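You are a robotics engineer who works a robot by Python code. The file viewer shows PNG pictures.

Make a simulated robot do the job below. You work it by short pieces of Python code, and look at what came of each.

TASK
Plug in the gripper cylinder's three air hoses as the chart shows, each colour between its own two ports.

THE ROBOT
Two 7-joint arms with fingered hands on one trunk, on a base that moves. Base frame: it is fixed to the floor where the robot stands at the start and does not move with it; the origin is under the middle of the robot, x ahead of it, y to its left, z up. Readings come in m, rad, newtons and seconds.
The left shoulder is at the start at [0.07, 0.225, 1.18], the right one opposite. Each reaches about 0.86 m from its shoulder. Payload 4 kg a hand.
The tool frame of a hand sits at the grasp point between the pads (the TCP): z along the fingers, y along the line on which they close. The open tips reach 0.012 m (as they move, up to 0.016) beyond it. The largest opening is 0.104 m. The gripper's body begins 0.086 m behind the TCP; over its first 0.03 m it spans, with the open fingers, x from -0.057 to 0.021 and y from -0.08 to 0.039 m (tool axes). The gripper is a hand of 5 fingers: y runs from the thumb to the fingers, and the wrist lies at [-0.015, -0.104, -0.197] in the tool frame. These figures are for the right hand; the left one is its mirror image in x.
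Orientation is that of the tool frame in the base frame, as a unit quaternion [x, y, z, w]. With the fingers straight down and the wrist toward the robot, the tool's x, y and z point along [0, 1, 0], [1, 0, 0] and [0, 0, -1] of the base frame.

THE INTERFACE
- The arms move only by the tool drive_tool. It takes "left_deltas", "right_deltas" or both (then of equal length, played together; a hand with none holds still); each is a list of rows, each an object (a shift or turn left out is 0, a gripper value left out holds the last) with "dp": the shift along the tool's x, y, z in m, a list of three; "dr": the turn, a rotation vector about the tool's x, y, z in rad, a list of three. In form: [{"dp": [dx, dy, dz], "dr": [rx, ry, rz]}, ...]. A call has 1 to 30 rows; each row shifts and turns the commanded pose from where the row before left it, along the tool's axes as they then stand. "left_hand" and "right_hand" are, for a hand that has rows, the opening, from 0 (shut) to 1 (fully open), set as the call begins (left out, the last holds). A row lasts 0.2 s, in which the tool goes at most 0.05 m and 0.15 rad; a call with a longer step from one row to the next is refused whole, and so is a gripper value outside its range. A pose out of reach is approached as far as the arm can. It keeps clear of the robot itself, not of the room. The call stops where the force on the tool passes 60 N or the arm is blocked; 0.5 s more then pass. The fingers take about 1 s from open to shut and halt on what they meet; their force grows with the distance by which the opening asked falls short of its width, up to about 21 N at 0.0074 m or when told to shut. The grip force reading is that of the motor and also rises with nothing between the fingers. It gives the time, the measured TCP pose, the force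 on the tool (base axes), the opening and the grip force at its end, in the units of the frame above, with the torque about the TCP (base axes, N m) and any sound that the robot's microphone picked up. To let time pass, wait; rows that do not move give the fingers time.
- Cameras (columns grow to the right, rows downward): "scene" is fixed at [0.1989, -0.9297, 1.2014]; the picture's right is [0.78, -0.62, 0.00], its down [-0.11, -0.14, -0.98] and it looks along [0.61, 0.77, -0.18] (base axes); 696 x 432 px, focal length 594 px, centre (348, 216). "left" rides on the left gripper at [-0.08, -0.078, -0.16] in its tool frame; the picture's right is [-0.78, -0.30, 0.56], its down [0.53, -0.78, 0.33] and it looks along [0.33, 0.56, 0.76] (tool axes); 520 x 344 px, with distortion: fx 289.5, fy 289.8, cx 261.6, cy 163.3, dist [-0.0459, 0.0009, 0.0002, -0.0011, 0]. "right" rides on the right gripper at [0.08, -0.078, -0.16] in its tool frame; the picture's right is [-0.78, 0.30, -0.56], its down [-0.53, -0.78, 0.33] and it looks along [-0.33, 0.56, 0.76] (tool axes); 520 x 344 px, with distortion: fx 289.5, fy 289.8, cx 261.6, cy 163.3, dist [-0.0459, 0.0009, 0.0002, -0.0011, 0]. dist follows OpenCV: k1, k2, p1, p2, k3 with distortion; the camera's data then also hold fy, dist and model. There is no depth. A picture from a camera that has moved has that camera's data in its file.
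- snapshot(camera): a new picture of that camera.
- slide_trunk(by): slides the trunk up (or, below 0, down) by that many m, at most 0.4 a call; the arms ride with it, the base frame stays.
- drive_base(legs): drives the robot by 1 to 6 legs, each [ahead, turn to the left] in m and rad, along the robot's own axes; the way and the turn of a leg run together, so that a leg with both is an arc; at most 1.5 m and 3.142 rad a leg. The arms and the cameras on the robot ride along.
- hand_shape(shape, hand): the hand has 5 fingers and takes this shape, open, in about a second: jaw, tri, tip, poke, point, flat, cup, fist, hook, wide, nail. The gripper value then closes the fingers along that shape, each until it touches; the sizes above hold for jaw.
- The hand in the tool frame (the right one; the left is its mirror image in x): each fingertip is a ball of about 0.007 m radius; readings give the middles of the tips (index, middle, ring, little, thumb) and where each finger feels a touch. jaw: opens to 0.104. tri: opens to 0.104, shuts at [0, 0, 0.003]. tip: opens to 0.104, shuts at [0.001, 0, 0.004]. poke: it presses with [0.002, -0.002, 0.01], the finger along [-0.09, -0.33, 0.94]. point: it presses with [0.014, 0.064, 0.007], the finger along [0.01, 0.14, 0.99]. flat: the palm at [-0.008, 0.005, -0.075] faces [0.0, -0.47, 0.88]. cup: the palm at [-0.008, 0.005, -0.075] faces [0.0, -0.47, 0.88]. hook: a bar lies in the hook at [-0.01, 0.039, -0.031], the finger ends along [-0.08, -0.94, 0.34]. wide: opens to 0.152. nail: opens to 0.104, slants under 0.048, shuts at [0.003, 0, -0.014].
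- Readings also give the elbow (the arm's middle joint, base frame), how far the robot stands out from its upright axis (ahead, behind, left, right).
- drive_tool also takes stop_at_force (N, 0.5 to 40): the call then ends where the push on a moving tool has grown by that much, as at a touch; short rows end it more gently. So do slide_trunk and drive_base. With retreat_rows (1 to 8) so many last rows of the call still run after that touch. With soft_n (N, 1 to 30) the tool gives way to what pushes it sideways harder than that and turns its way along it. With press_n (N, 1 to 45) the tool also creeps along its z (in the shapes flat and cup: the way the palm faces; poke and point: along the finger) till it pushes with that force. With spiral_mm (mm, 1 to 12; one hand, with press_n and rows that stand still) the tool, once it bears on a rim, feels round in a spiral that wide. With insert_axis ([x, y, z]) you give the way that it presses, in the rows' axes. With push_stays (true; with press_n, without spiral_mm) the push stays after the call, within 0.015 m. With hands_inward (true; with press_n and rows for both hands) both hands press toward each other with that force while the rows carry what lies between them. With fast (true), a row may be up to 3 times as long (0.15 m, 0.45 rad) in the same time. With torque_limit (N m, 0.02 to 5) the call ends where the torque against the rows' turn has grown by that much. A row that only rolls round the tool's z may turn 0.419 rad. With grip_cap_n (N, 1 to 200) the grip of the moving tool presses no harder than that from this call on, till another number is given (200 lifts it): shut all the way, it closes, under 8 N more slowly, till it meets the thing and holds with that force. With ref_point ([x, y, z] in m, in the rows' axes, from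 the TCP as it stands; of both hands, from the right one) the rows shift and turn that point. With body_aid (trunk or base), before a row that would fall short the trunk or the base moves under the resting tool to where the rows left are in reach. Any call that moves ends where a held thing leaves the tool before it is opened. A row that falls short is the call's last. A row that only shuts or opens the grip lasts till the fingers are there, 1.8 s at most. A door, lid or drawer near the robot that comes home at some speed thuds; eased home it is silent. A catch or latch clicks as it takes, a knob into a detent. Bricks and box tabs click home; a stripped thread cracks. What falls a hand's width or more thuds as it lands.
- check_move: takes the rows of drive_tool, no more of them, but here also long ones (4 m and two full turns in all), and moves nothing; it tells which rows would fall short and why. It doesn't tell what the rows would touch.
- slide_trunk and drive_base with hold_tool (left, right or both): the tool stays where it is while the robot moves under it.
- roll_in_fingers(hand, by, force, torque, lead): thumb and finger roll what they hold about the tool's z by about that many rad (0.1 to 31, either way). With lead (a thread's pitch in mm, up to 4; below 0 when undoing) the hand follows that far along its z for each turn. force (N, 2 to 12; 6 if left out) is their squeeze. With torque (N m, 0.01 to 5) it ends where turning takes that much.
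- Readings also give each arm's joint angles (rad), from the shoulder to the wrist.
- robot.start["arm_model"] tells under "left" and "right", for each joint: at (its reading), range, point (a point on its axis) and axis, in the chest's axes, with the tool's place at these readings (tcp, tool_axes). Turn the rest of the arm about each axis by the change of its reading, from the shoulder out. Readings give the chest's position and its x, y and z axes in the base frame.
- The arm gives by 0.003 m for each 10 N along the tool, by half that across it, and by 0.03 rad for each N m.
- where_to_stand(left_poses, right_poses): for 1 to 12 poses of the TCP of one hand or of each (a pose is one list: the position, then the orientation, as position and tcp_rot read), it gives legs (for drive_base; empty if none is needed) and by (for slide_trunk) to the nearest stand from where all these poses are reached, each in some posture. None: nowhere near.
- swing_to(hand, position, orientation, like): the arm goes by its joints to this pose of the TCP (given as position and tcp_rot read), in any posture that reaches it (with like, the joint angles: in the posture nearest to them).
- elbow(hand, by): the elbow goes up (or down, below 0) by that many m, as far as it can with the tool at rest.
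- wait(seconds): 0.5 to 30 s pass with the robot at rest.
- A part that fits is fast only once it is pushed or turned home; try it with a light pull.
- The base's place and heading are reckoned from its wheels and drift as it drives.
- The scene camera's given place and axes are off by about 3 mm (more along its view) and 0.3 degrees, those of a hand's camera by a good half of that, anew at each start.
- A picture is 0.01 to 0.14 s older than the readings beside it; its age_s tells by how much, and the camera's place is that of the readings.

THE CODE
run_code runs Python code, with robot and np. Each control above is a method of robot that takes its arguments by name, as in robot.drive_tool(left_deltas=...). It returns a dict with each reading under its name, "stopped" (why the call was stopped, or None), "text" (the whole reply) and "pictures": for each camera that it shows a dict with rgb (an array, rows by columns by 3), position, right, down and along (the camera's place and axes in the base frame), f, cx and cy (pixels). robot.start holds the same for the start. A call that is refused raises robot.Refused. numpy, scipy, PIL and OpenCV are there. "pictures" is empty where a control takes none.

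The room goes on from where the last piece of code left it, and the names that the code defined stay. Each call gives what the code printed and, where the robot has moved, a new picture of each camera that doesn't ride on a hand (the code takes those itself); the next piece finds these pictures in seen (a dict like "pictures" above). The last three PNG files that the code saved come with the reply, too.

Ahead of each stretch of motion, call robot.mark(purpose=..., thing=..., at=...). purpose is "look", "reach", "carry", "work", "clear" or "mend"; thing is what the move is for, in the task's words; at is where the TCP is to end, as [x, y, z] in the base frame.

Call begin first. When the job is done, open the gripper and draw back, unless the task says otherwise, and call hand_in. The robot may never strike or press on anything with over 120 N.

Request:
begin()

```text
The code runs in /workdir/runs/start0.
t: 0.0
left_position: [0.5553, 0.0325, 1.1975]
left_tcp_rot: [0.707, 0.707, 0.0, -0.001]
left_contact_force: [-0.6, -0.1, 0.0]
left_torque: [-0.02, 0.0, 0.02]
left_opening: 0.1036
left_gripper_force: 0.0
left_shape: jaw
left_fingertips: [[-0.0066, 0.0583, 0.0036], [0.0105, 0.0598, 0.004], [0.0282, 0.0595, -0.0002], [0.0434, 0.0573, -0.0192], [-0.0005, -0.0592, 0.0026]]
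left_joint angles: [1.824, 0.346, -1.22, 1.609, -1.939, 1.782, -1.981]
left_elbow: [0.3762, 0.3199, 1.2652]
right_position: [0.4927, -0.3314, 1.209]
right_tcp_rot: [0.707, 0.708, 0.0, -0.001]
right_contact_force: [-0.3, 0.4, -0.7]
right_torque: [0.0, -0.01, 0.02]
right_opening: 0.1036
right_gripper_force: 0.1
right_shape: jaw
right_fingertips: [[0.0066, 0.0576, 0.0034], [-0.0109, 0.0593, 0.0034], [-0.0275, 0.0587, -0.0006], [-0.0428, 0.0571, -0.0187], [-0.0002, -0.0585, 0.0019]]
right_joint angles: [1.459, 1.033, -0.627, 1.883, -1.852, 1.918, -2.519]
right_elbow: [0.2499, -0.5024, 1.176]
trunk travel left (down, up): [-0.675, 0.265]
robot x, y, heading: [-0.0025, -0.0002, -0.0]
stands out: [0.632, 0.27, 0.391, 0.583]
chest position: [0.0007, -0.0006, 1.1796]
chest axes: [[1.0, 0.0, -0.0002], [0.0, 1.0, 0.0001], [0.0002, -0.0001, 1.0]]
at 0 s; pictures: scene
```

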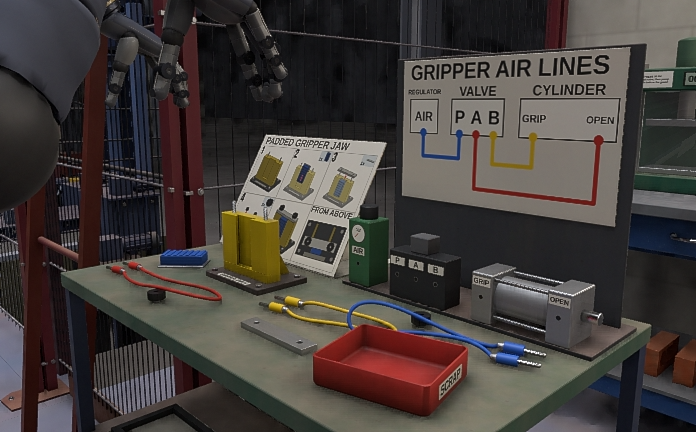

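```python
from PIL import Image
import numpy as np, cv2, json
print(robot.start.keys())
print(robot.start['arm_model'])
P={}
for c in ['scene','left','right']:
    r=robot.snapshot(camera=c)
    p=r['pictures'][c]; P[c]=p
    print(c,{k:v for k,v in p.items() if k!='rgb'})
    im=Image.fromarray(p['rgb']); im.resize((im.width*2,im.height*2),Image.LANCZOS).save(f'{c}0.png')
```

```text
dict_keys(['stopped', 'text', 't', 'left_position', 'left_tcp_rot', 'left_contact_force', 'left_torque', 'left_opening', 'left_gripper_force', 'left_shape', 'left_fingertips', 'left_joint angles', 'left_elbow', 'right_position', 'right_tcp_rot', 'right_contact_force', 'right_torque', 'right_opening', 'right_gripper_force', 'right_shape', 'right_fingertips', 'right_joint angles', 'right_elbow', 'trunk travel left (down, up)', 'robot x, y, heading', 'stands out', 'chest position', 'chest axes', 'pictures', 'arm_model'])
{'left': {'at': [1.82474, 0.34558, -1.22016, 1.61007, -1.93836, 1.78233, -1.98182], 'range': [[-1.15192, 2.96706], [-0.40143, 2.56563], [-2.56563, 2.56563], [0.03491, 2.51327], [-2.86234, 2.86234], [-2.00713, 2.00713], [-3.00197, 3.00197]], 'point': [[0.0698, 0.1551, 0.0001], [0.0698, 0.2251, 0.0001], [0.1599, 0.2587, 0.0235], [0.3747, 0.3193, 0.0863], [0.4115, 0.2365, 0.1314], [0.4507, 0.0475, 0.2163], [0.4838, 0.0475, 0.1724]], 'axis': [[0.0, -1.0, 0.0001], [-0.2514, 0.0001, 0.9679], [-0.9106, -0.3388, -0.2365], [0.3487, -0.3233, -0.8797], [-0.1857, 0.8962, -0.403], [0.732, 0.3998, 0.5517], [-0.6019, 0.0001, 0.7985]], 'slides': [False, False, False, False, False, False, False], 'tcp': [0.5551, 0.0325, 0.0191], 'tool_axes': [[-0.0002, 1.0, -0.0002], [1.0, 0.0002, 0.0002], [0.0002, -0.0002, -1.0]]}, 'right': {'at': [1.4591, 1.03358, -0.6257, 1.88373, -1.8511, 1.91724, -2.51764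], 'range': [[-1.15192, 2.96706], [-0.40143, 2.56563], [-2.56563, 2.56563], [0.03491, 2.51327], [-2.86234, 2.86234], [-2.00713, 2.00713], [-3.00197, 3.00197]], 'point': [[0.0698, -0.1549, 0.0001], [0.0698, -0.2249, 0.0001], [0.1201, -0.3099, -0.0055], [0.2494, -0.5024, -0.0037], [0.3029, -0.4624, 0.0723], [0.3883, -0.3465, 0.2263], [0.4214, -0.3465, 0.1824]], 'axis': [[0.0, -1.0, 0.0001], [-0.1113, -0.0001, -0.9938], [0.5085, -0.8592, -0.0569], [-0.6268, -0.4146, 0.6597], [0.4052, 0.5497, 0.7305], [-0.4661, 0.8116, -0.3522], [0.6021, -0.0006, -0.7984]], 'slides': [False, False, False, False, False, False, False], 'tcp': [0.4928, -0.3316, 0.0291], 'tool_axes': [[0.0004, 1.0, -0.0005], [1.0, -0.0004, 0.0004], [0.0004, -0.0005, -1.0]]}}
scene {'position': array([ 0.1989, -0.9297,  1.2014]), 'right': array([ 0.7843, -0.6203,  0.    ]), 'down': array([-0.1143, -0.1445, -0.9829]), 'along': array([ 0.6097,  0.7709, -0.1842]), 'f': 593.5, 'cx': 348.0, 'cy': 216.0, 'age_s': 0.075}
left {'position': array([ 0.4775, -0.0471,  1.3596]), 'right': array([-0.2969, -0.7763, -0.556 ]), 'down': array([-0.7764,  0.5353, -0.3327]), 'along': array([ 0.5559,  0.3329, -0.7617]), 'f': 289.5, 'cx': 261.6, 'cy': 163.3, 'fy': 289.8, 'dist': array([-0.0459,  0.0009,  0.0002, -0.0011,  0.    ]), 'model': 'radial', 'age_s': 0.048}
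right {'position': array([ 0.4132, -0.2509,  1.3664]), 'right': array([ 0.2953, -0.776 ,  0.5574]), 'down': array([-0.7771, -0.5345, -0.3322]), 'along': array([ 0.5557, -0.335 , -0.7609]), 'f': 289.5, 'cx': 261.6, 'cy': 163.3, 'fy': 289.8, 'dist': array([-0.0459,  0.0009,  0.0002, -0.0011,  0.    ]), 'model': 'radial', 'age_s': 0.039}
at 0 s; pictures: scene0.png, left0.png, right0.png
```

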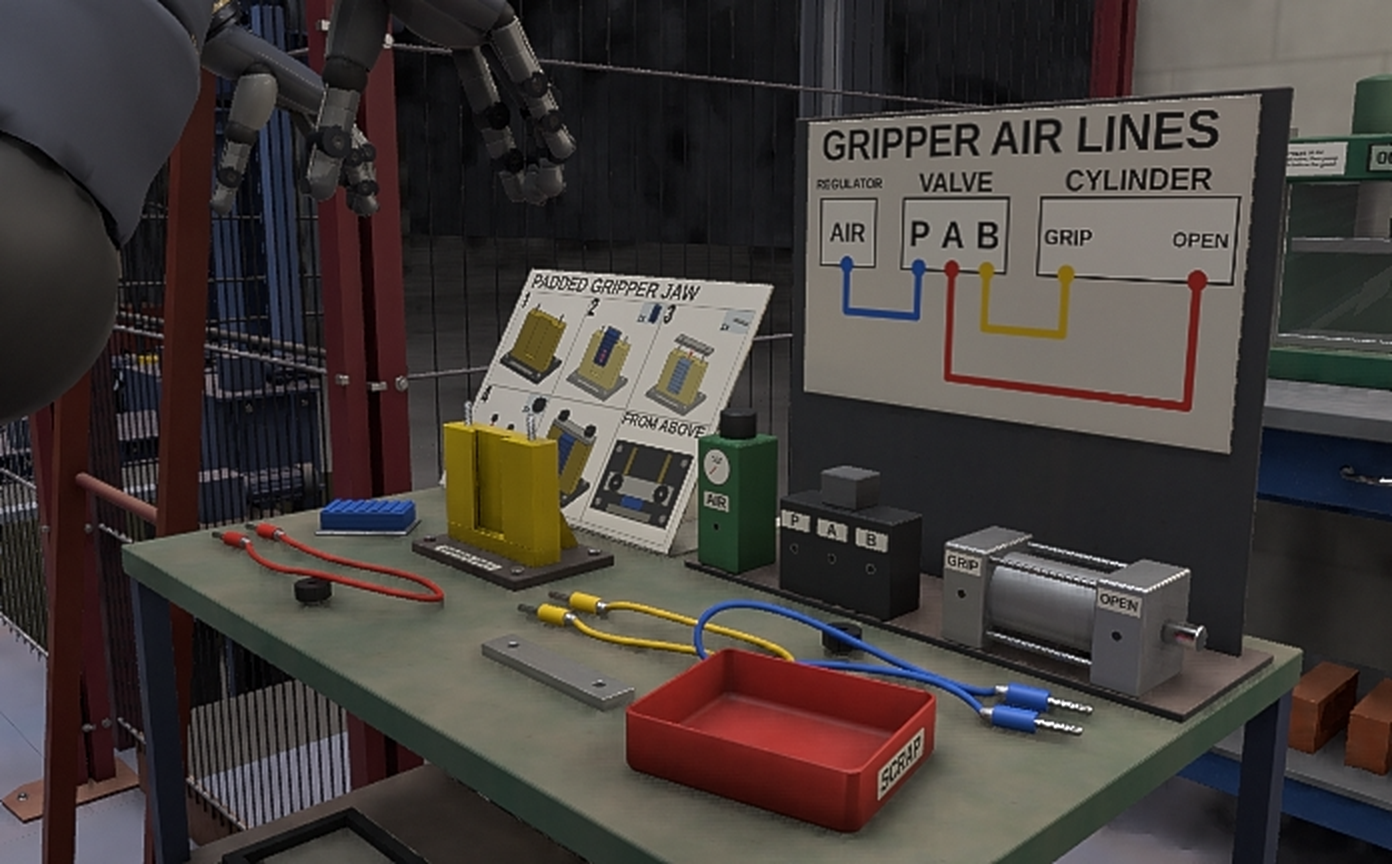

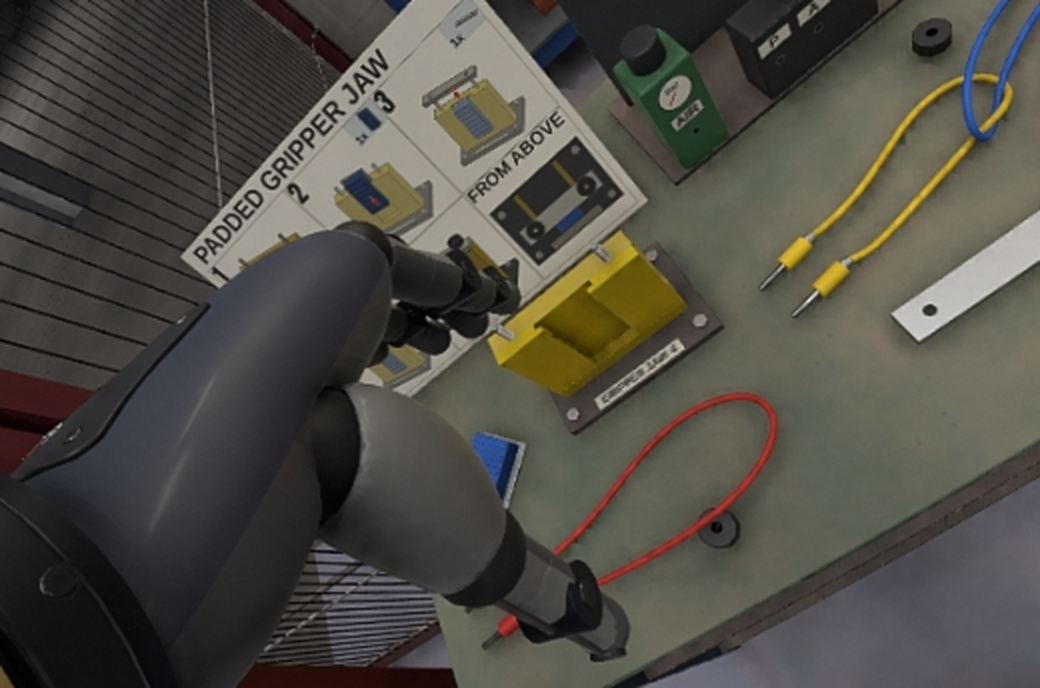

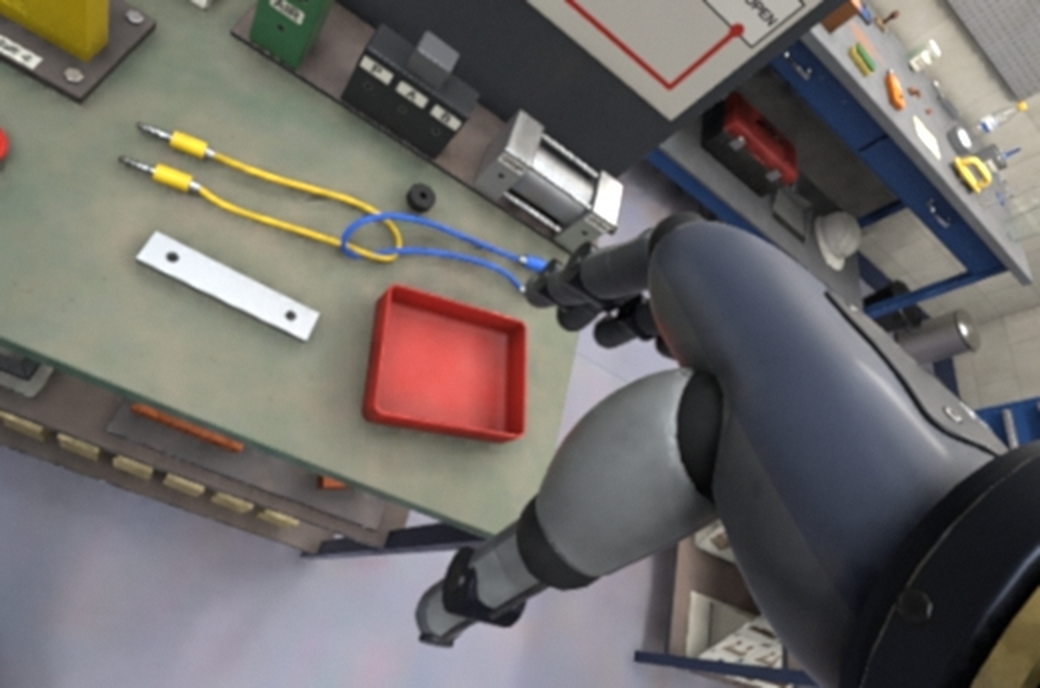

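```python
from scipy.spatial.transform import Rotation as Rot
from PIL import ImageDraw
def ray(p,u,v):
    if 'dist' in p:
        K=np.array([[p['f'],0,p['cx']],[0,p['fy'],p['cy']],[0,0,1]])
        x,y=cv2.undistortPoints(np.array([[[u,v]]],float),K,np.array(p['dist']))[0,0]
    else:
        x=(u-p['cx'])/p['f']; y=(v-p['cy'])/p['f']
    d=x*np.array(p['right'])+y*np.array(p['down'])+np.array(p['along'])
    return np.array(p['position']),d/np.linalg.norm(d)
def proj(p,X):
    d=np.array(X,float)-p['position']
    c=np.array([d@p['right'],d@p['down'],d@p['along']])
    x,y=c[0]/c[2],c[1]/c[2]
    if 'dist' in p:
        k1,k2,p1,p2,k3=p['dist']; r2=x*x+y*y; s=1+k1*r2+k2*r2*r2
        x,y=x*s+2*p1*x*y+p2*(r2+2*x*x), y*s+p1*(r2+2*y*y)+2*p2*x*y
        return np.array([p['f']*x+p['cx'],p['fy']*y+p['cy']])
    return np.array([p['f']*x+p['cx'],p['f']*y+p['cy']])
def tri(*obs):
    A=np.zeros((3,3));b=np.zeros(3)
    for p,u,v in obs:
        o,d=ray(p,u,v);M=np.eye(3)-np.outer(d,d);A+=M;b+=M@o
    X=np.linalg.solve(A,b)
    return X,[np.round(proj(p,X)-[u,v],1) for p,u,v in obs]
def onz(p,u,v,z):
    o,d=ray(p,u,v);return o+d*(z-o[2])/d[2]
def onx(p,u,v,x):
    o,d=ray(p,u,v);return o+d*(x-o[0])/d[0]
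def crop(p,box,s,name,marks=(),gam=1.0,step=10):
    a=p['rgb'] if isinstance(p,dict) else p
    if gam!=1: a=(255*(a/255.)**gam).astype(np.uint8)
    im=Image.fromarray(a).crop(box); im=im.resize((im.width*s,im.height*s),Image.BICUBIC)
    d=ImageDraw.Draw(im)
    for u in range((box[0]//step+1)*step,box[2],step):
        x=(u-box[0]+.5)*s; d.line([x,0,x,6],fill=(0,255,255)); d.text((x+2,5),str(u),fill=(0,255,255))
    for v in range((box[1]//step+1)*step,box[3],step):
        y=(v-box[1]+.5)*s; d.line([0,y,6,y],fill=(0,255,255)); d.text((8,y-5),str(v),fill=(0,255,255))
    for m in marks:
        x=(m[0]-box[0]+.5)*s;y=(m[1]-box[1]+.5)*s
        d.line([x-5,y,x+5,y],fill=(255,0,255));d.line([x,y-5,x,y+5],fill=(255,0,255))
    im.save(name)
np.set_printoptions(precision=4,suppress=True,linewidth=150)
crop(P['scene'],(340,195,620,375),5,'a.png',gam=0.7)
crop(P['scene'],(90,235,350,345),5,'b.png',gam=0.8)
crop(P['right'],(50,0,320,160),5,'c.png',gam=0.8)
```

```text
at 0 s; pictures: a.png, b.png, c.png
```

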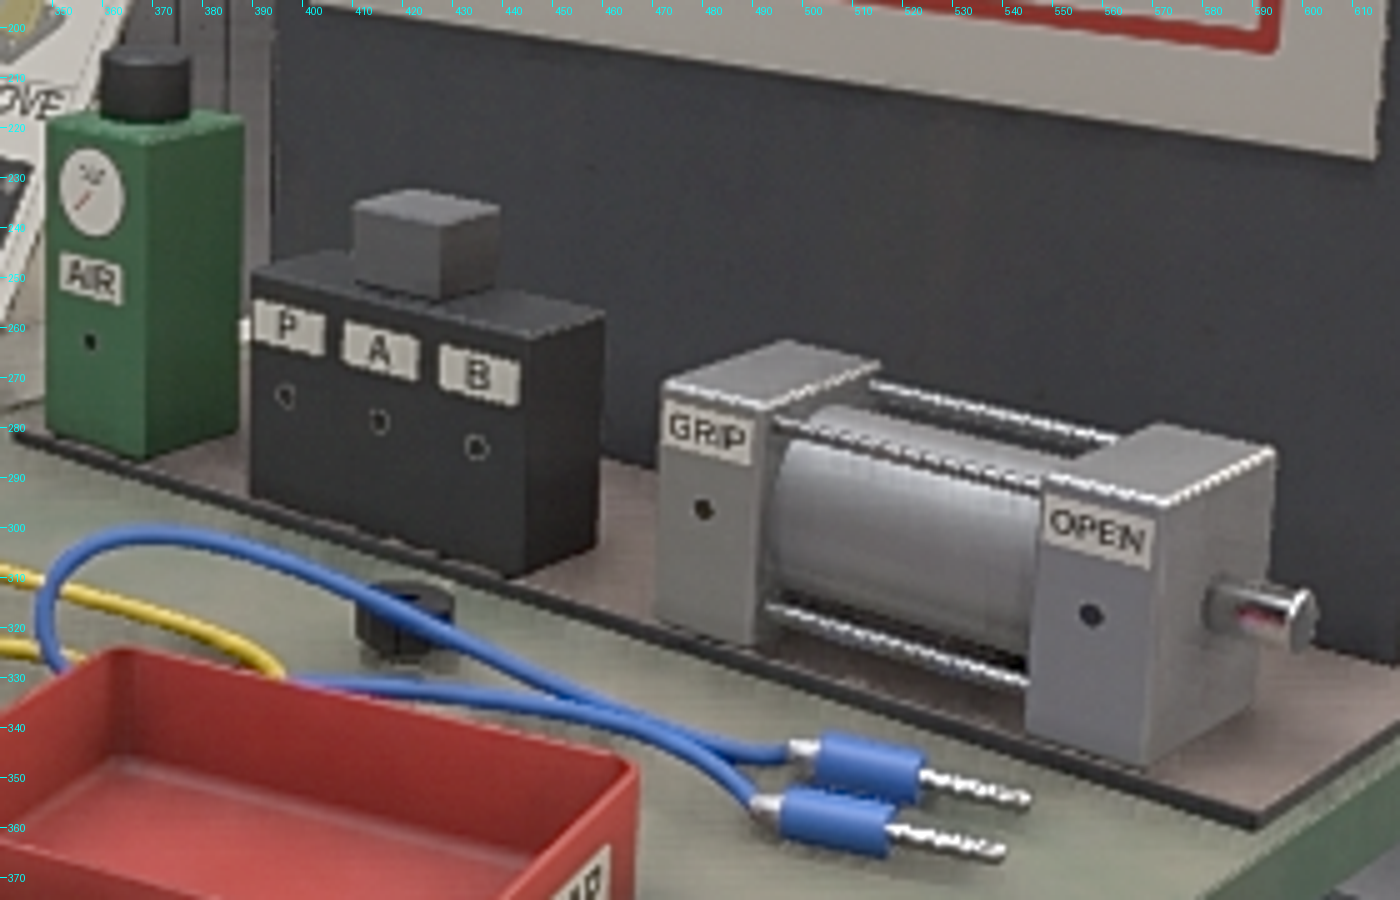

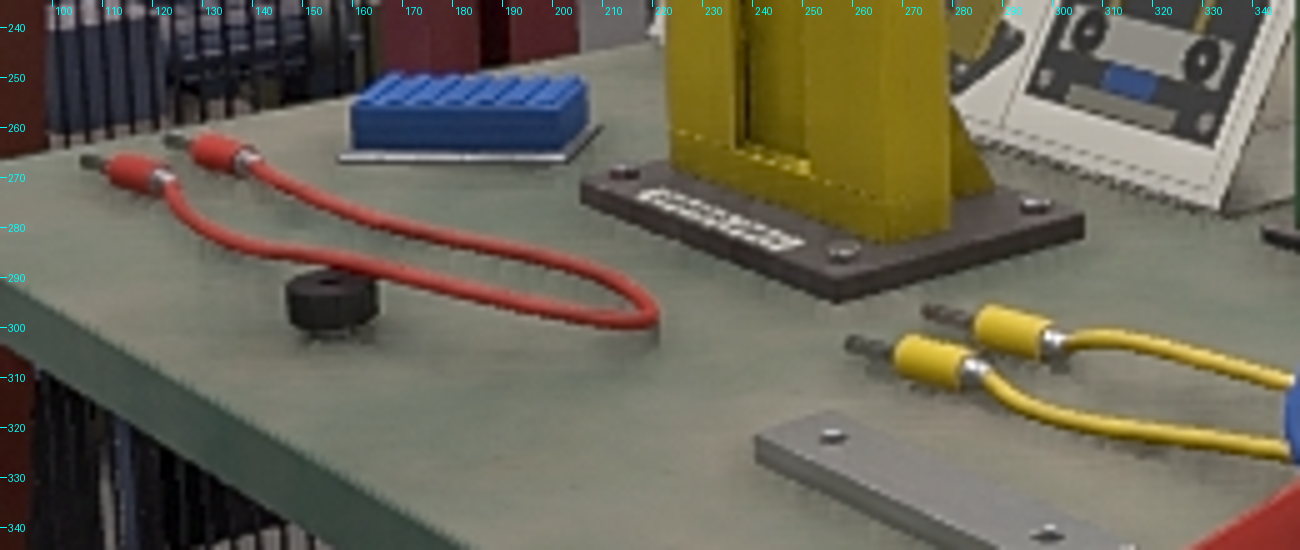

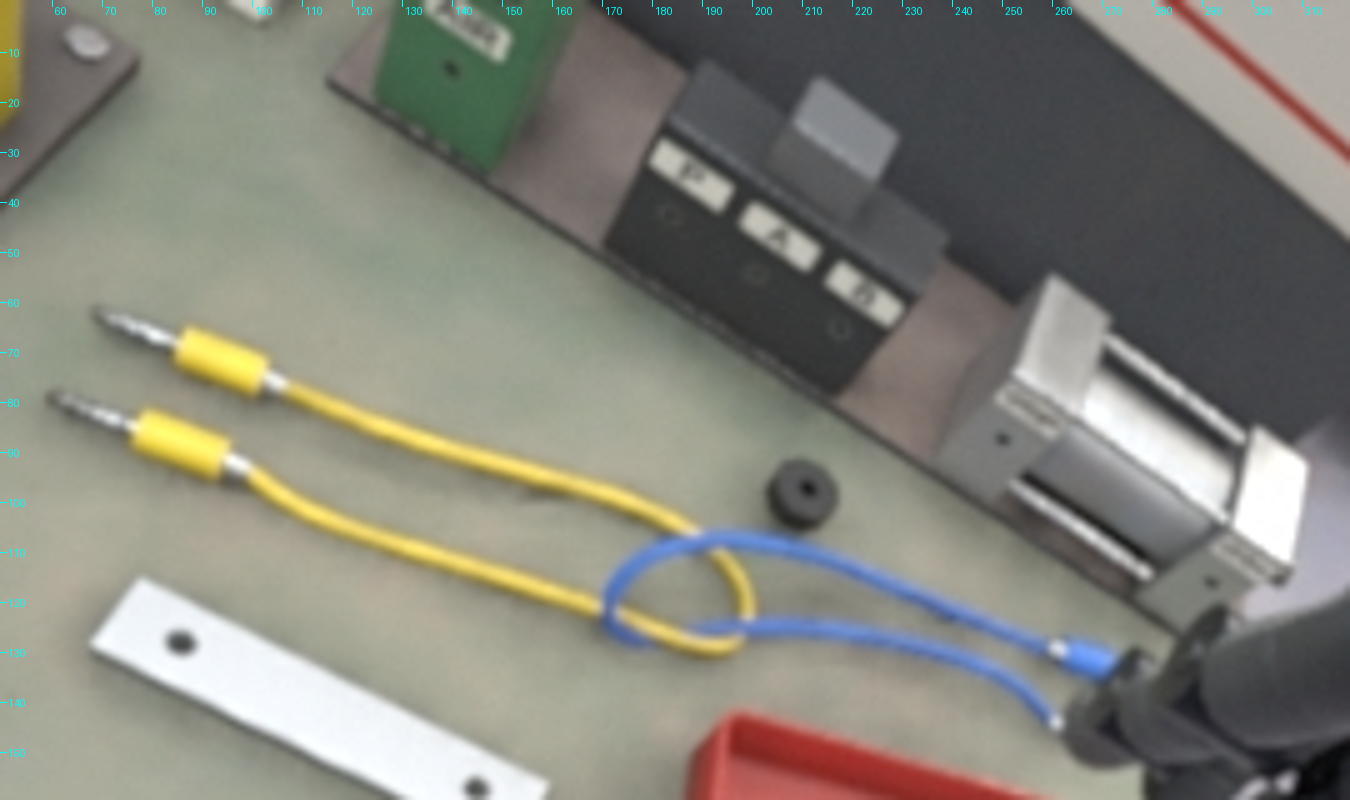

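```python
crop(P['left'],(300,0,520,170),6,'a.png',gam=0.7)
crop(P['left'],(210,180,400,340),6,'b.png',gam=0.8)
crop(P['right'],(155,90,225,145),16,'c.png',gam=0.9)
```

```text
at 0 s; pictures: a.png, b.png, c.png
```

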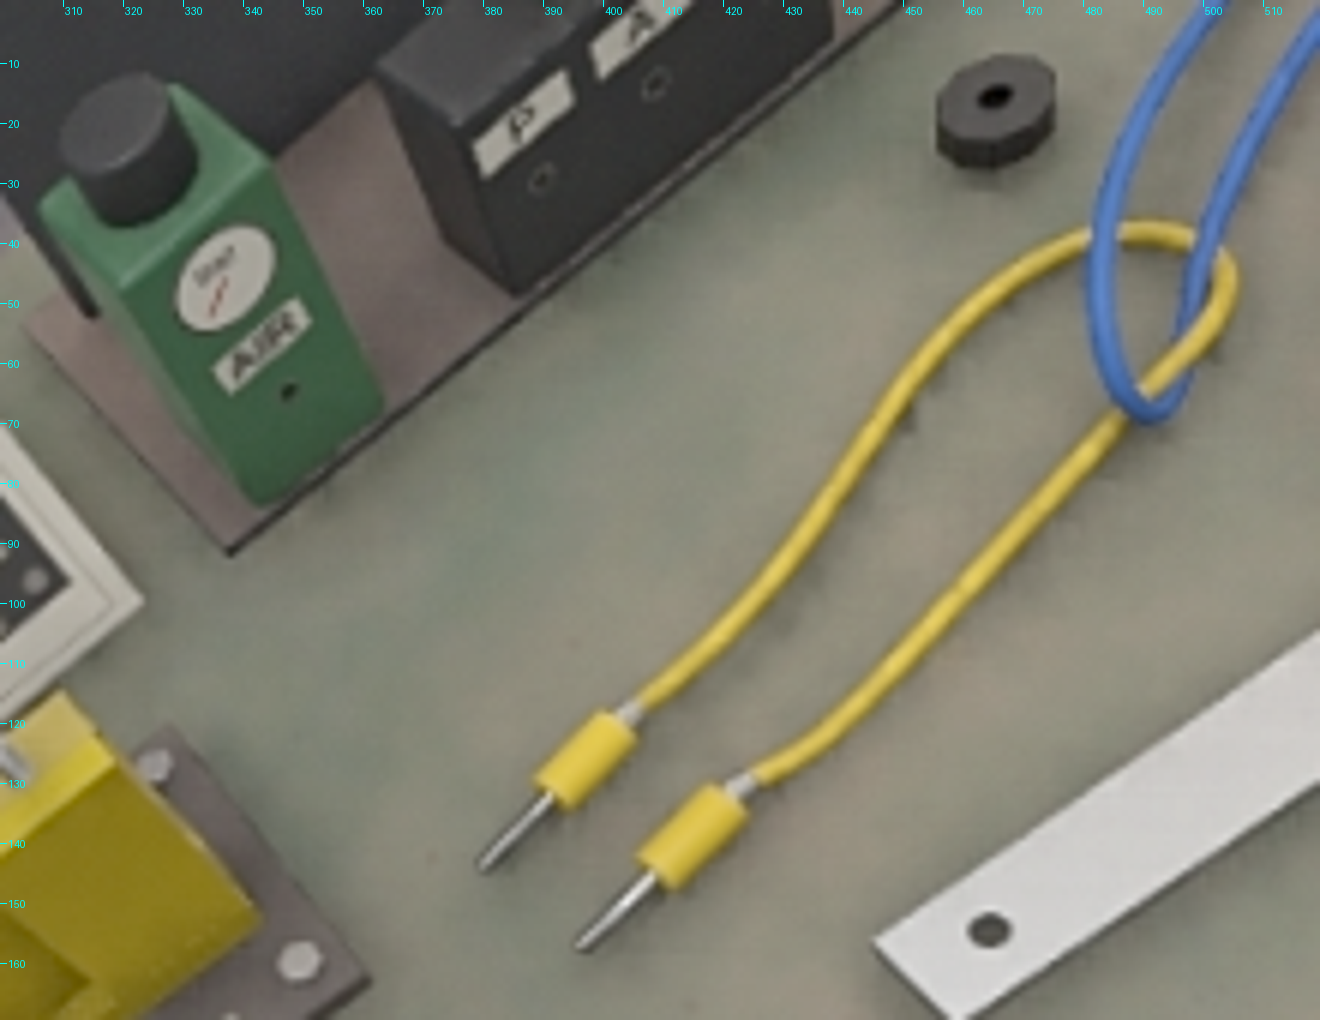

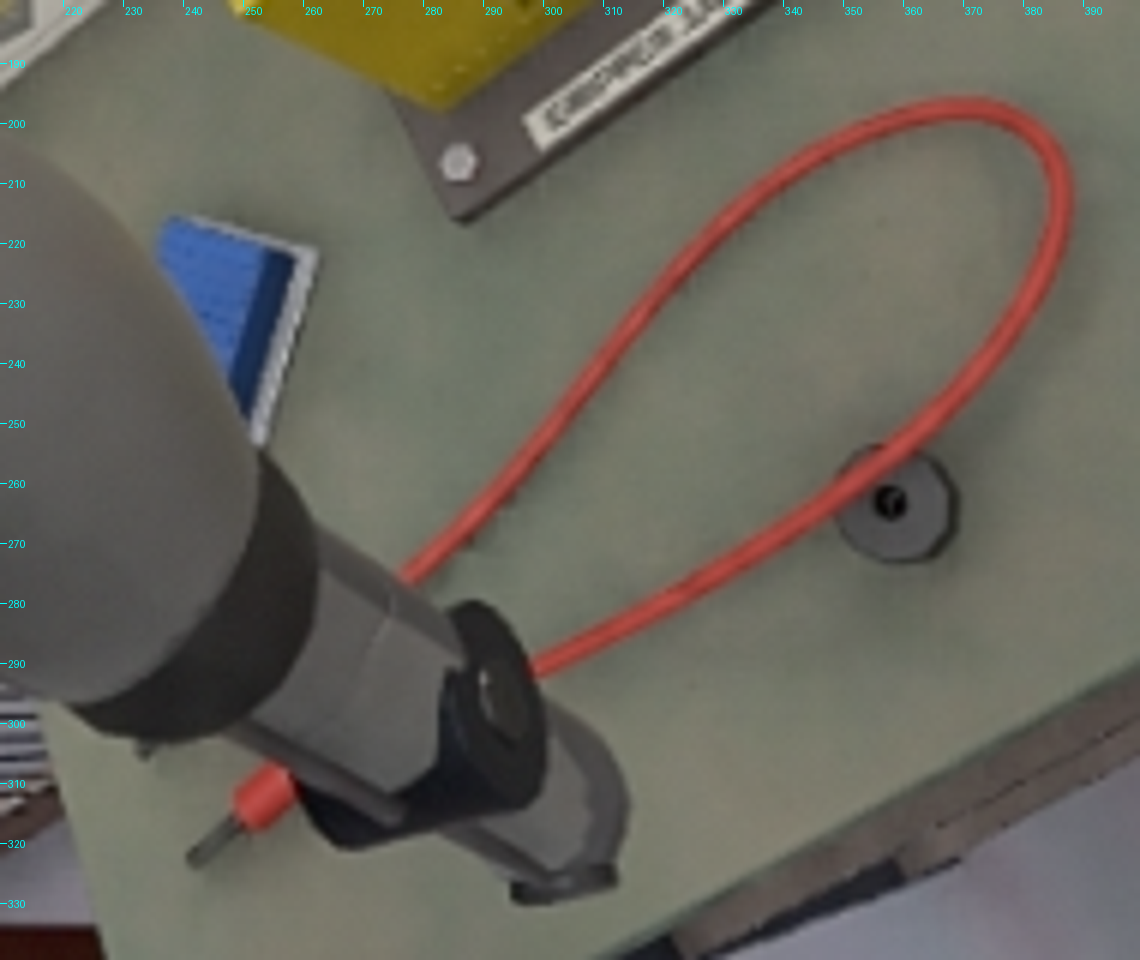

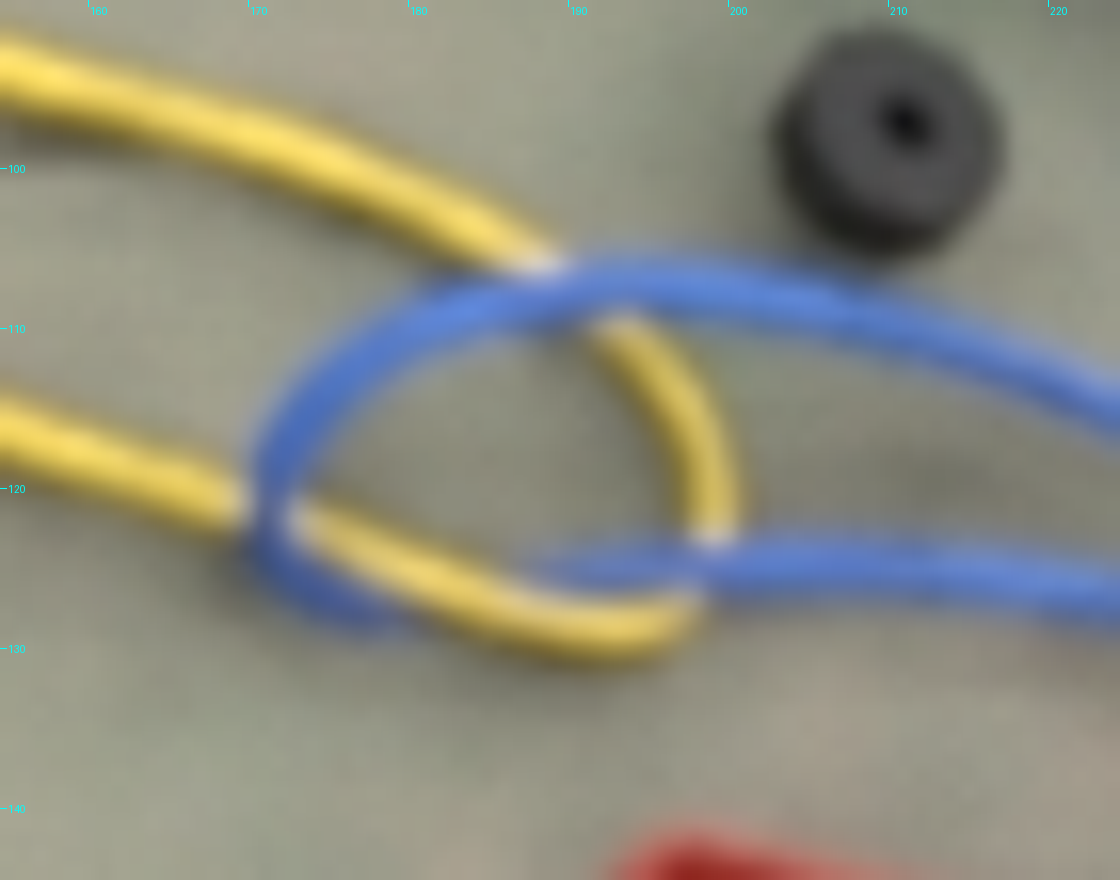

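```python
S,L,R=P['scene'],P['left'],P['right']
pts={
'AIR':[(S,357.6,262.8),(L,347.6,64.7),(R,139.7,13.2)],
'P':[(S,396.8,273.6),(L,389.6,29.3),(R,183.5,42.2)],
'A':[(S,415.4,278.6),(L,408.6,13.6),(R,200.5,54.2)],
'B':[(S,434.8,284.0),(R,217.6,65.2)],
'GRIP':[(S,480.1,296.3),(R,250.0,87.3)],
'OPEN':[(S,557.7,317.4),(R,291.8,115.8)],
'y1tip':[(S,274.3,296.5),(L,379.6,144.2),(R,68.3,62)],
'y1body':[(S,292,300.8),(L,397.2,126),(R,93.8,71.7)],
'y2tip':[(S,258.7,303),(L,395.8,157.5),(R,59.3,78.7)],
'y2body':[(S,276.3,306.8),(L,415,138.8),(R,85.7,88.3)],
'nut1':[(S,420.5,313.5),(L,465.4,15.5),(R,210.9,97)],
'nut2':[(S,155.8,290.5),(L,357.8,263)],
'r2tip':[(S,105.7,266.3),(L,241,323.3)],
'r1tip':[(S,122.3,262.3),(L,232.8,305)],
'barhole':[(S,256,321.6),(L,464.3,154.5),(R,85.6,128)],
'b1collar':[(S,500.3,344.3),(R,260.8,129.3)],
'b2collar':[(S,492.6,355.5),(R,261,143.7)],
'platecorner':[(S,342.3,281.3),(L,337.8,91.3),(R,115.3,15.8)],
'jawcorner':[(S,257,294.5),(L,361,163),(R,41.5,49)],
}
X={}
for k,o in pts.items():
    X[k],e=tri(*o);print(k,X[k],e)
```

```text
AIR [ 0.8821 -0.0942  0.9089] [array([-0.3,  0.4]), array([0.6, 0.3]), array([ 0.3, -1. ])]
P [ 0.8928 -0.1901  0.9078] [array([-0.4,  0.4]), array([0.3, 0.2]), array([ 0.5, -0.6])]
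A [ 0.897  -0.2313  0.907 ] [array([-0.8,  0.7]), array([0.2, 0.2]), array([ 0.8, -0.7])]
B [ 0.9012 -0.273   0.9069] [array([-0.6,  0.6]), array([ 0.5, -0.4])]
GRIP [ 0.9112 -0.36    0.9057] [array([-0.8,  0.8]), array([ 0.7, -0.4])]
OPEN [ 0.9255 -0.4867  0.9043] [array([-1. ,  1.1]), array([ 0.7, -0.4])]
y1tip [ 0.7225 -0.0594  0.8673] [array([0.8, 0.1]), array([1.1, 0.4]), array([-0.9, -1.1])]
y1body [ 0.7337 -0.0999  0.8684] [array([ 0.9, -0.3]), array([0.7, 0.7]), array([-0.5, -0.6])]
y2tip [ 0.686  -0.0686  0.8656] [array([1., 0.]), array([1.1, 0.5]), array([-1.2, -1. ])]
y2body [ 0.6961 -0.1096  0.8683] [array([ 1. , -0.3]), array([0.7, 0.6]), array([-0.6, -0.5])]
nut1 [ 0.842  -0.2996  0.8767] [array([-0.6,  0.4]), array([-0.2,  0.4]), array([ 0.7, -0.2])]
nut2 [0.5592 0.0701 0.8789] [array([ 1.4, -0.3]), array([0.3, 1.5])]
r2tip [0.5506 0.3264 0.8688] [array([ 2.2, -0.1]), array([-0. ,  2.5])]
r1tip [0.5872 0.3341 0.8699] [array([ 2. , -0.2]), array([0. , 2.3])]
barhole [ 0.633  -0.151   0.8687] [array([0.7, 0.1]), array([0.9, 0.2]), array([-0.7, -0.6])]
b1collar [ 0.8623 -0.4388  0.8654] [array([-0.7,  0.6]), array([ 0.4, -0.3])]
b2collar [ 0.8272 -0.4535  0.8635] [array([-0.4,  0.4]), array([ 0.2, -0.2])]
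platecorner [ 0.8792 -0.0518  0.8636] [array([0. , 0.2]), array([0.6, 0.3]), array([ 0. , -0.9])]
jawcorner [ 0.7145 -0.0148  0.862 ] [array([ 1.5, -0.4]), array([ 0.5, -0.3]), array([-2.4,  0.1])]
at 0 s; pictures: none, as the robot has not moved
```

```python
zt=0.860
for n,(u,v) in {'tabFL':(61.5,274),'tabBR':(651,324),'tabR2':(520,428),'tabF2':(290,410)}.items(): print(n,onz(S,u,v,zt))
for n,(u,v) in {'F1':(320,338),'F2':(519,219),'L1':(225,340),'L2':(218,300)}.items(): print(n,onz(L,u,v,zt))
for n,(u,v) in {'F1':(2,168),'F2':(240,268),'R1':(291,163),'R2':(272,235)}.items(): print(n,onz(R,u,v,zt))
print('tray',tri((S,364,324.5),(R,196,143)),tri((S,467,348),(R,262,161)),tri((S,428,386),(R,261,218)),tri((S,314,353),(R,182,207)))
print('board foot R',onz(S,621,327,0.866),'L',onz(L,314.5,52,0.866))
print('chart red corner',tri((S,594,203),(R,335,42.5)))
print('reg top',tri((S,368.8,223),(L,345.3,26)), 'valve top FL',tri((S,390,249),(L,375.5,20),(R,182.5,23.5)))
print('cyl',tri((S,472.5,271),(R,252.5,74.5)),tri((S,573,294.5),(R,306.5,115)))
print('stud',tri((S,234.5,201),(L,246.5,162.5)),tri((S,265,203),(L,295.5,121.5)))
print('poster corner',tri((S,386,142),(L,246,-5)),tri((S,265,135),(L,90,128)),tri((S,333.5,276),(L,323.5,100)))
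print('blue tips',onz(S,546,354.3,0.868),onz(S,540.7,364.8,0.868),'bodies',onz(S,513.3,348.3,0.868),onz(S,506.8,359.2,0.868))
print('red bodies',onz(S,133.5,265,0.868),onz(S,116.6,269,0.868))
print('blue arc',tri((S,385,303),(R,200,107.3)), tri((S,348.5,319),(R,171,120),(L,489,66)))
# arm model
AM=robot.start['arm_model']
def fk(side,q):
    m=AM[side]; T=np.eye(4); pts=[];axs=[]
    for i in range(7):
        a=np.array(m['axis'][i]);a=a/np.linalg.norm(a);p=np.array(m['point'][i])
        pts.append(T[:3,:3]@p+T[:3,3]);axs.append(T[:3,:3]@a)
        Ri=Rot.from_rotvec(a*(q[i]-m['at'][i])).as_matrix();Ti=np.eye(4);Ti[:3,:3]=Ri;Ti[:3,3]=p-Ri@p
        T=T@Ti
    return T[:3,:3]@np.array(m['tcp'])+T[:3,3],T[:3,:3]@np.array(m['tool_axes']).T,np.array(pts),np.array(axs)
print(fk('right',AM['right']['at'])[:2])
print([m for m in dir(robot) if not m.startswith('_')])
```

```text
tabFL [0.4668 0.357  0.86  ]
tabBR [ 1.1292 -0.5273  0.86  ]
tabR2 [ 0.7067 -0.5856  0.86  ]
tabF2 [ 0.5337 -0.4     0.86  ]
F1 [0.4856 0.1849 0.86  ]
F2 [ 0.5236 -0.1517  0.86  ]
L1 [0.5399 0.3789 0.86  ]
L2 [0.6154 0.375  0.86  ]
F1 [ 0.5188 -0.102   0.86  ]
F2 [ 0.5509 -0.5093  0.86  ]
R1 [ 0.8352 -0.5482  0.86  ]
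R2 [ 0.643  -0.5558  0.86  ]
tray (array([ 0.7108, -0.3176,  0.895 ]), [array([-0.6,  0.4]), array([ 0.5, -0.3])]) (array([ 0.766 , -0.4591,  0.8925]), [array([-0.5,  0.4]), array([ 0.3, -0.2])]) (array([ 0.6495, -0.5017,  0.8923]), [array([-1.2,  0.9]), array([ 0.7, -0.5])]) (array([ 0.594 , -0.3526,  0.8934]), [array([-4.4,  2.2]), array([ 3. , -2.2])])
board foot R [ 1.0638 -0.5118  0.866 ] L [ 1.0158 -0.0591  0.866 ]
chart red corner (array([ 1.0529, -0.4574,  1.0507]), [array([-1. ,  1.4]), array([ 1. , -0.6])])
reg top (array([ 0.886 , -0.1214,  0.9893]), [array([-0.2,  0.2]), array([-0.1, -0.4])]) valve top FL (array([ 0.8917, -0.1723,  0.9488]), [array([-0.5,  0.6]), array([0.6, 0.7]), array([ 0.9, -1.2])])
cyl (array([ 0.9092, -0.3438,  0.9428]), [array([-1.2,  1.2]), array([ 1. , -0.6])]) (array([ 0.9231, -0.5069,  0.9413]), [array([-2.5,  2.8]), array([ 1.9, -1. ])])
stud (array([0.7482, 0.1292, 1.0128]), [array([ 0.4, -0.2]), array([0.1, 0.5])]) (array([0.7546, 0.0242, 1.0206]), [array([-0.5,  0.3]), array([-0.2, -0.8])])
poster corner (array([ 0.9982, -0.0246,  1.1107]), [array([-5.7,  8.3]), array([ -4.2, -12.5])]) (array([0.9786, 0.3961, 1.1262]), [array([ 0.2, -0.2]), array([0.2, 0.3])]) (array([ 0.8829, -0.0176,  0.8659]), [array([-0.2,  0.2]), array([-0.1, -0.3])])
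blue tips [ 0.8804 -0.5019  0.868 ] [ 0.8459 -0.5168  0.868 ] bodies [ 0.8624 -0.4619  0.868 ] [ 0.8256 -0.4786  0.868 ]
red bodies [0.597  0.3056 0.868 ] [0.5589 0.296  0.868 ]
blue arc (array([ 0.7776, -0.2882,  0.9051]), [array([-0.2,  0.1]), array([ 0.1, -0.1])]) (array([ 0.7307, -0.258 ,  0.882 ]), [array([-0.2, -0.2]), array([0.7, 0.1]), array([-0.5,  0.7])])
(array([ 0.4928, -0.3316,  0.0291]), array([[ 0.0004,  1.    ,  0.0004],
       [ 1.    , -0.0004, -0.0005],
       [-0.0005,  0.0004, -1.    ]]))
['Refused', 'start']
at 0 s; pictures: none, as the robot has not moved
```

```python
from scipy.optimize import least_squares
Z=np.array([0,0,1.])
def hd(h): return np.array([np.cos(np.radians(h)),np.sin(np.radians(h)),0])
def Rp(side,h,th):
    d=hd(h);t=np.radians(th)
    x=np.cos(t)*d+np.sin(t)*Z; z=np.sin(t)*d-np.cos(t)*Z
    if side=='left': x=-x
    return np.column_stack([x,np.cross(z,x),z])
def pose(p,Rm): return list(map(float,p))+list(map(float,Rot.from_matrix(Rm).as_quat()))
def ik(side,p,Rm,base,q0,w=0.02):
    bx,by,bh,cz=base; Rb=Rot.from_euler('z',bh,degrees=True).as_matrix()
    pl=Rb.T@(np.array(p)-[bx,by,cz]);Rl=Rb.T@Rm
    rg=np.array(AM[side]['range']);q0=np.clip(q0,rg[:,0]+.051,rg[:,1]-.051)
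    def f(q):
        t,Rt,_,_=fk(side,q)
        return np.r_[(t-pl)*10,Rot.from_matrix(Rt.T@Rl).as_rotvec(),w*(q-q0)*0.1]
    s=least_squares(f,q0,bounds=(rg[:,0]+.05,rg[:,1]-.05))
    return s.x,np.linalg.norm(s.fun[:3])/10,np.linalg.norm(s.fun[3:6])
def chain(side,poses,base,q0=None,n=4):
    q=np.array(AM[side]['at']) if q0 is None else q0
    bx,by,bh,cz=base; Rb=Rot.from_euler('z',bh,degrees=True).as_matrix()
    for name,p,Rm in poses:
        t,Rt,_,_=fk(side,q);t=Rb@t+[bx,by,cz];Rt=Rb@Rt
        rv=Rot.from_matrix(Rt.T@Rm).as_rotvec()
        for k in range(1,n+1):
            q,e,er=ik(side,t+(np.array(p)-t)*k/n,Rt@Rot.from_rotvec(rv*k/n).as_matrix(),base,q)
        el=Rb@fk(side,q)[2][3]+[bx,by,cz]
        print(' ',name,np.round(q,2),'err %.4f %.3f'%(e,er),'elbow',np.round(el,2))
    return q
HP=6.3
th=18
LP=[('b1',[0.862,-0.455,0.87],Rp('left',-66,th)),('AIR',X['AIR']-0.02*hd(HP),Rp('left',HP,th)),('b2',[0.826,-0.472,0.87],Rp('left',-62,th)),('P',X['P']-0.02*hd(HP),Rp('left',HP,th))]
RP=[('y1',[0.735,-0.105,0.87],Rp('right',105,th)),('GRIP',X['GRIP']-0.02*hd(HP),Rp('right',HP,th)),('B',X['B']-0.02*hd(HP),Rp('right',HP,th)),('r1',[0.597,0.30,0.87],Rp('right',105,th)),('OPEN',X['OPEN']-0.02*hd(HP),Rp('right',HP,th))]
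for base in [(0.2,-0.1,-20,1.18),(0.22,-0.2,-15,1.18),(0.22,-0.25,0,1.18)]:
    print(base);chain('left',LP,base);chain('right',RP,base)
print(robot.where_to_stand(left_poses=[pose(p,r) for n,p,r in LP]))
print(robot.where_to_stand(left_poses=[pose(p,r) for n,p,r in LP],right_poses=[pose(p,r) for n,p,r in RP]))
print(robot.where_to_stand(right_poses=[pose(p,r) for n,p,r in RP]))
```

```text
(0.2, -0.1, -20, 1.18)
  b1 [ 1.32 -0.35 -1.57  0.39 -2.46  1.04 -1.27] err 0.0065 0.113 elbow [ 0.57 -0.14  1.11]
  AIR [ 1.48  0.35 -1.69  1.2  -2.03  1.96 -0.2 ] err 0.0000 0.000 elbow [0.67 0.07 1.15]
  b2 [ 1.31 -0.35 -1.57  0.52 -2.5   1.15 -1.12] err 0.0075 0.139 elbow [ 0.57 -0.14  1.1 ]
  P [ 1.4  -0.01 -1.52  0.69 -2.25  1.96 -0.38] err 0.0000 0.000 elbow [ 0.64 -0.05  1.12]
  y1 [ 0.96  0.06 -1.19  1.48 -2.39  1.1  -2.4 ] err 0.0000 0.000 elbow [ 0.45 -0.43  1.  ]
  GRIP [ 1.29 -0.21 -1.16  0.55 -2.81  1.48 -1.18] err 0.0000 0.000 elbow [ 0.51 -0.36  1.1 ]
  B [ 1.4  -0.35 -1.57  0.5  -2.42  1.48 -1.  ] err 0.0004 0.009 elbow [ 0.51 -0.31  1.13]
  r1 [ 0.63 -0.35 -1.53  1.3  -2.81  0.42 -1.95] err 0.0851 0.674 elbow [ 0.4  -0.27  0.94]
  OPEN [ 1.4  -0.14 -1.42  0.24 -2.46  1.18 -1.36] err 0.0000 0.000 elbow [ 0.51 -0.38  1.13]
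(0.22, -0.2, -15, 1.18)
  b1 [ 1.29 -0.12 -1.53  0.91 -2.54  1.33 -1.19] err 0.0000 0.000 elbow [ 0.63 -0.14  1.09]
  AIR [ 1.46  0.53 -1.68  1.45 -2.09  1.96 -0.21] err 0.0000 0.000 elbow [0.67 0.07 1.15]
  b2 [ 1.43 -0.19 -1.8   0.94 -2.3   1.34 -0.96] err 0.0000 0.000 elbow [ 0.63 -0.16  1.13]
  P [ 1.46  0.23 -1.68  1.13 -2.07  1.96 -0.24] err 0.0000 0.000 elbow [ 0.67 -0.03  1.14]
  y1 [ 0.97 -0.05 -1.28  1.48 -2.54  1.15 -2.15] err 0.0000 0.000 elbow [ 0.5  -0.47  1.  ]
  GRIP [ 1.24 -0.19 -1.2   0.78 -2.81  1.7  -1.01] err 0.0000 0.000 elbow [ 0.54 -0.44  1.08]
  B [ 1.38 -0.35 -1.57  0.66 -2.42  1.63 -0.81] err 0.0017 0.037 elbow [ 0.55 -0.38  1.12]
  r1 [ 0.58 -0.35 -1.51  1.26 -2.81  0.3  -1.96] err 0.1478 0.797 elbow [ 0.42 -0.35  0.93]
  OPEN [ 1.47  0.08 -1.73  0.86 -2.25  1.44 -0.94] err 0.0000 0.000 elbow [ 0.54 -0.53  1.14]
(0.22, -0.25, 0, 1.18)
  b1 [ 1.29 -0.35 -1.57  0.74 -2.51  1.18 -1.32] err 0.0011 0.021 elbow [ 0.58 -0.16  1.1 ]
  AIR [ 1.35  0.24 -1.49  1.22 -2.35  1.96 -0.49] err 0.0000 0.000 elbow [0.61 0.04 1.11]
  b2 [ 1.26 -0.35 -1.57  0.88 -2.57  1.3  -1.18] err 0.0023 0.047 elbow [ 0.58 -0.16  1.09]
  P [ 1.32 -0.07 -1.41  0.87 -2.47  1.96 -0.54] err 0.0000 0.000 elbow [ 0.61 -0.07  1.1 ]
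  y1 [ 0.94  0.11 -1.22  1.62 -2.64  1.25 -1.97] err 0.0000 0.000 elbow [ 0.56 -0.49  0.99]
  GRIP [ 1.16  0.11 -1.13  1.12 -2.81  1.92 -0.87] err 0.0000 0.000 elbow [ 0.6  -0.49  1.06]
  B [ 1.2  -0.12 -1.17  0.91 -2.81  1.92 -0.81] err 0.0000 0.000 elbow [ 0.6  -0.42  1.07]
  r1 [ 0.88 -0.35 -1.54  1.14 -2.81  0.38 -1.54] err 0.1297 0.725 elbow [ 0.52 -0.34  0.99]
  OPEN [ 1.74  0.34 -2.2   1.24 -1.89  1.37 -0.58] err 0.0000 0.000 elbow [ 0.6  -0.57  1.22]
{'stopped': None, 'text': 'legs: [[0.0, -0.927], [0.375, 0.0], [0.0, 0.665]]\nby: 0.0', 'legs': [[0.0, -0.927], [0.375, 0.0], [0.0, 0.665]], 'by': 0.0, 'pictures': {}}
{'stopped': None, 'text': 'legs: None\nby: None', 'legs': None, 'by': None, 'pictures': {}}
{'stopped': None, 'text': 'legs: [[0.225, 0.0], [0.0, 0.262]]\nby: 0.0', 'legs': [[0.225, 0.0], [0.0, 0.262]], 'by': 0.0, 'pictures': {}}
at 0 s; pictures: scene
```

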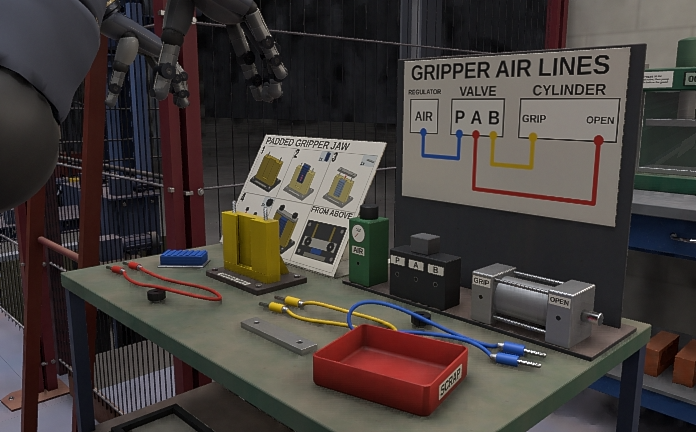

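```python
def endof(legs):
    x=y=h=0
    for a,t in legs:
        if abs(t)<1e-6: x+=a*np.cos(h);y+=a*np.sin(h)
        else:
            r=a/t;x+=r*(np.sin(h+t)-np.sin(h));y-=r*(np.cos(h+t)-np.cos(h));h+=t
    return np.round([x,y,np.degrees(h)],3)
R0=Rp('right',90,0)
for yy in (-0.2,-0.45):
  for xx in (0.95,1.0,1.05,1.1,1.15,1.25,1.4):
    r=robot.where_to_stand(right_poses=[pose([xx,yy,1.0],R0)],left_poses=[pose([xx,yy+0.3,1.0],R0)])
    print(yy,xx,r['legs'] and endof(r['legs']),r['by'])
for z in (0,0.3,0.6): print(onz(R,318,329,z),onz(R,340,262,z))
```

```text
-0.2 0.95 [ 0.225 -0.075  0.   ] 0.0
-0.2 1.0 [ 0.225 -0.075  0.   ] 0.0
-0.2 1.05 None None
-0.2 1.1 None None
-0.2 1.15 None None
-0.2 1.25 None None
-0.2 1.4 None None
-0.45 0.95 [ 0.225 -0.3    0.   ] 0.0
-0.45 1.0 [ 0.225 -0.3    0.   ] 0.0
-0.45 1.05 None None
-0.45 1.1 None None
-0.45 1.15 [ 1.049 -0.826 59.989] 0.0
-0.45 1.25 [ 1.124 -0.826 59.989] 0.0
-0.45 1.4 [ 1.049 -0.826 29.966] 0.0
[ 0.676  -1.5472  0.    ] [ 1.1117 -1.6332  0.    ]
[ 0.6183 -1.2626  0.3   ] [ 0.9583 -1.3297  0.3   ]
[ 0.5606 -0.978   0.6   ] [ 0.805  -1.0262  0.6   ]
at 0 s; pictures: scene
```

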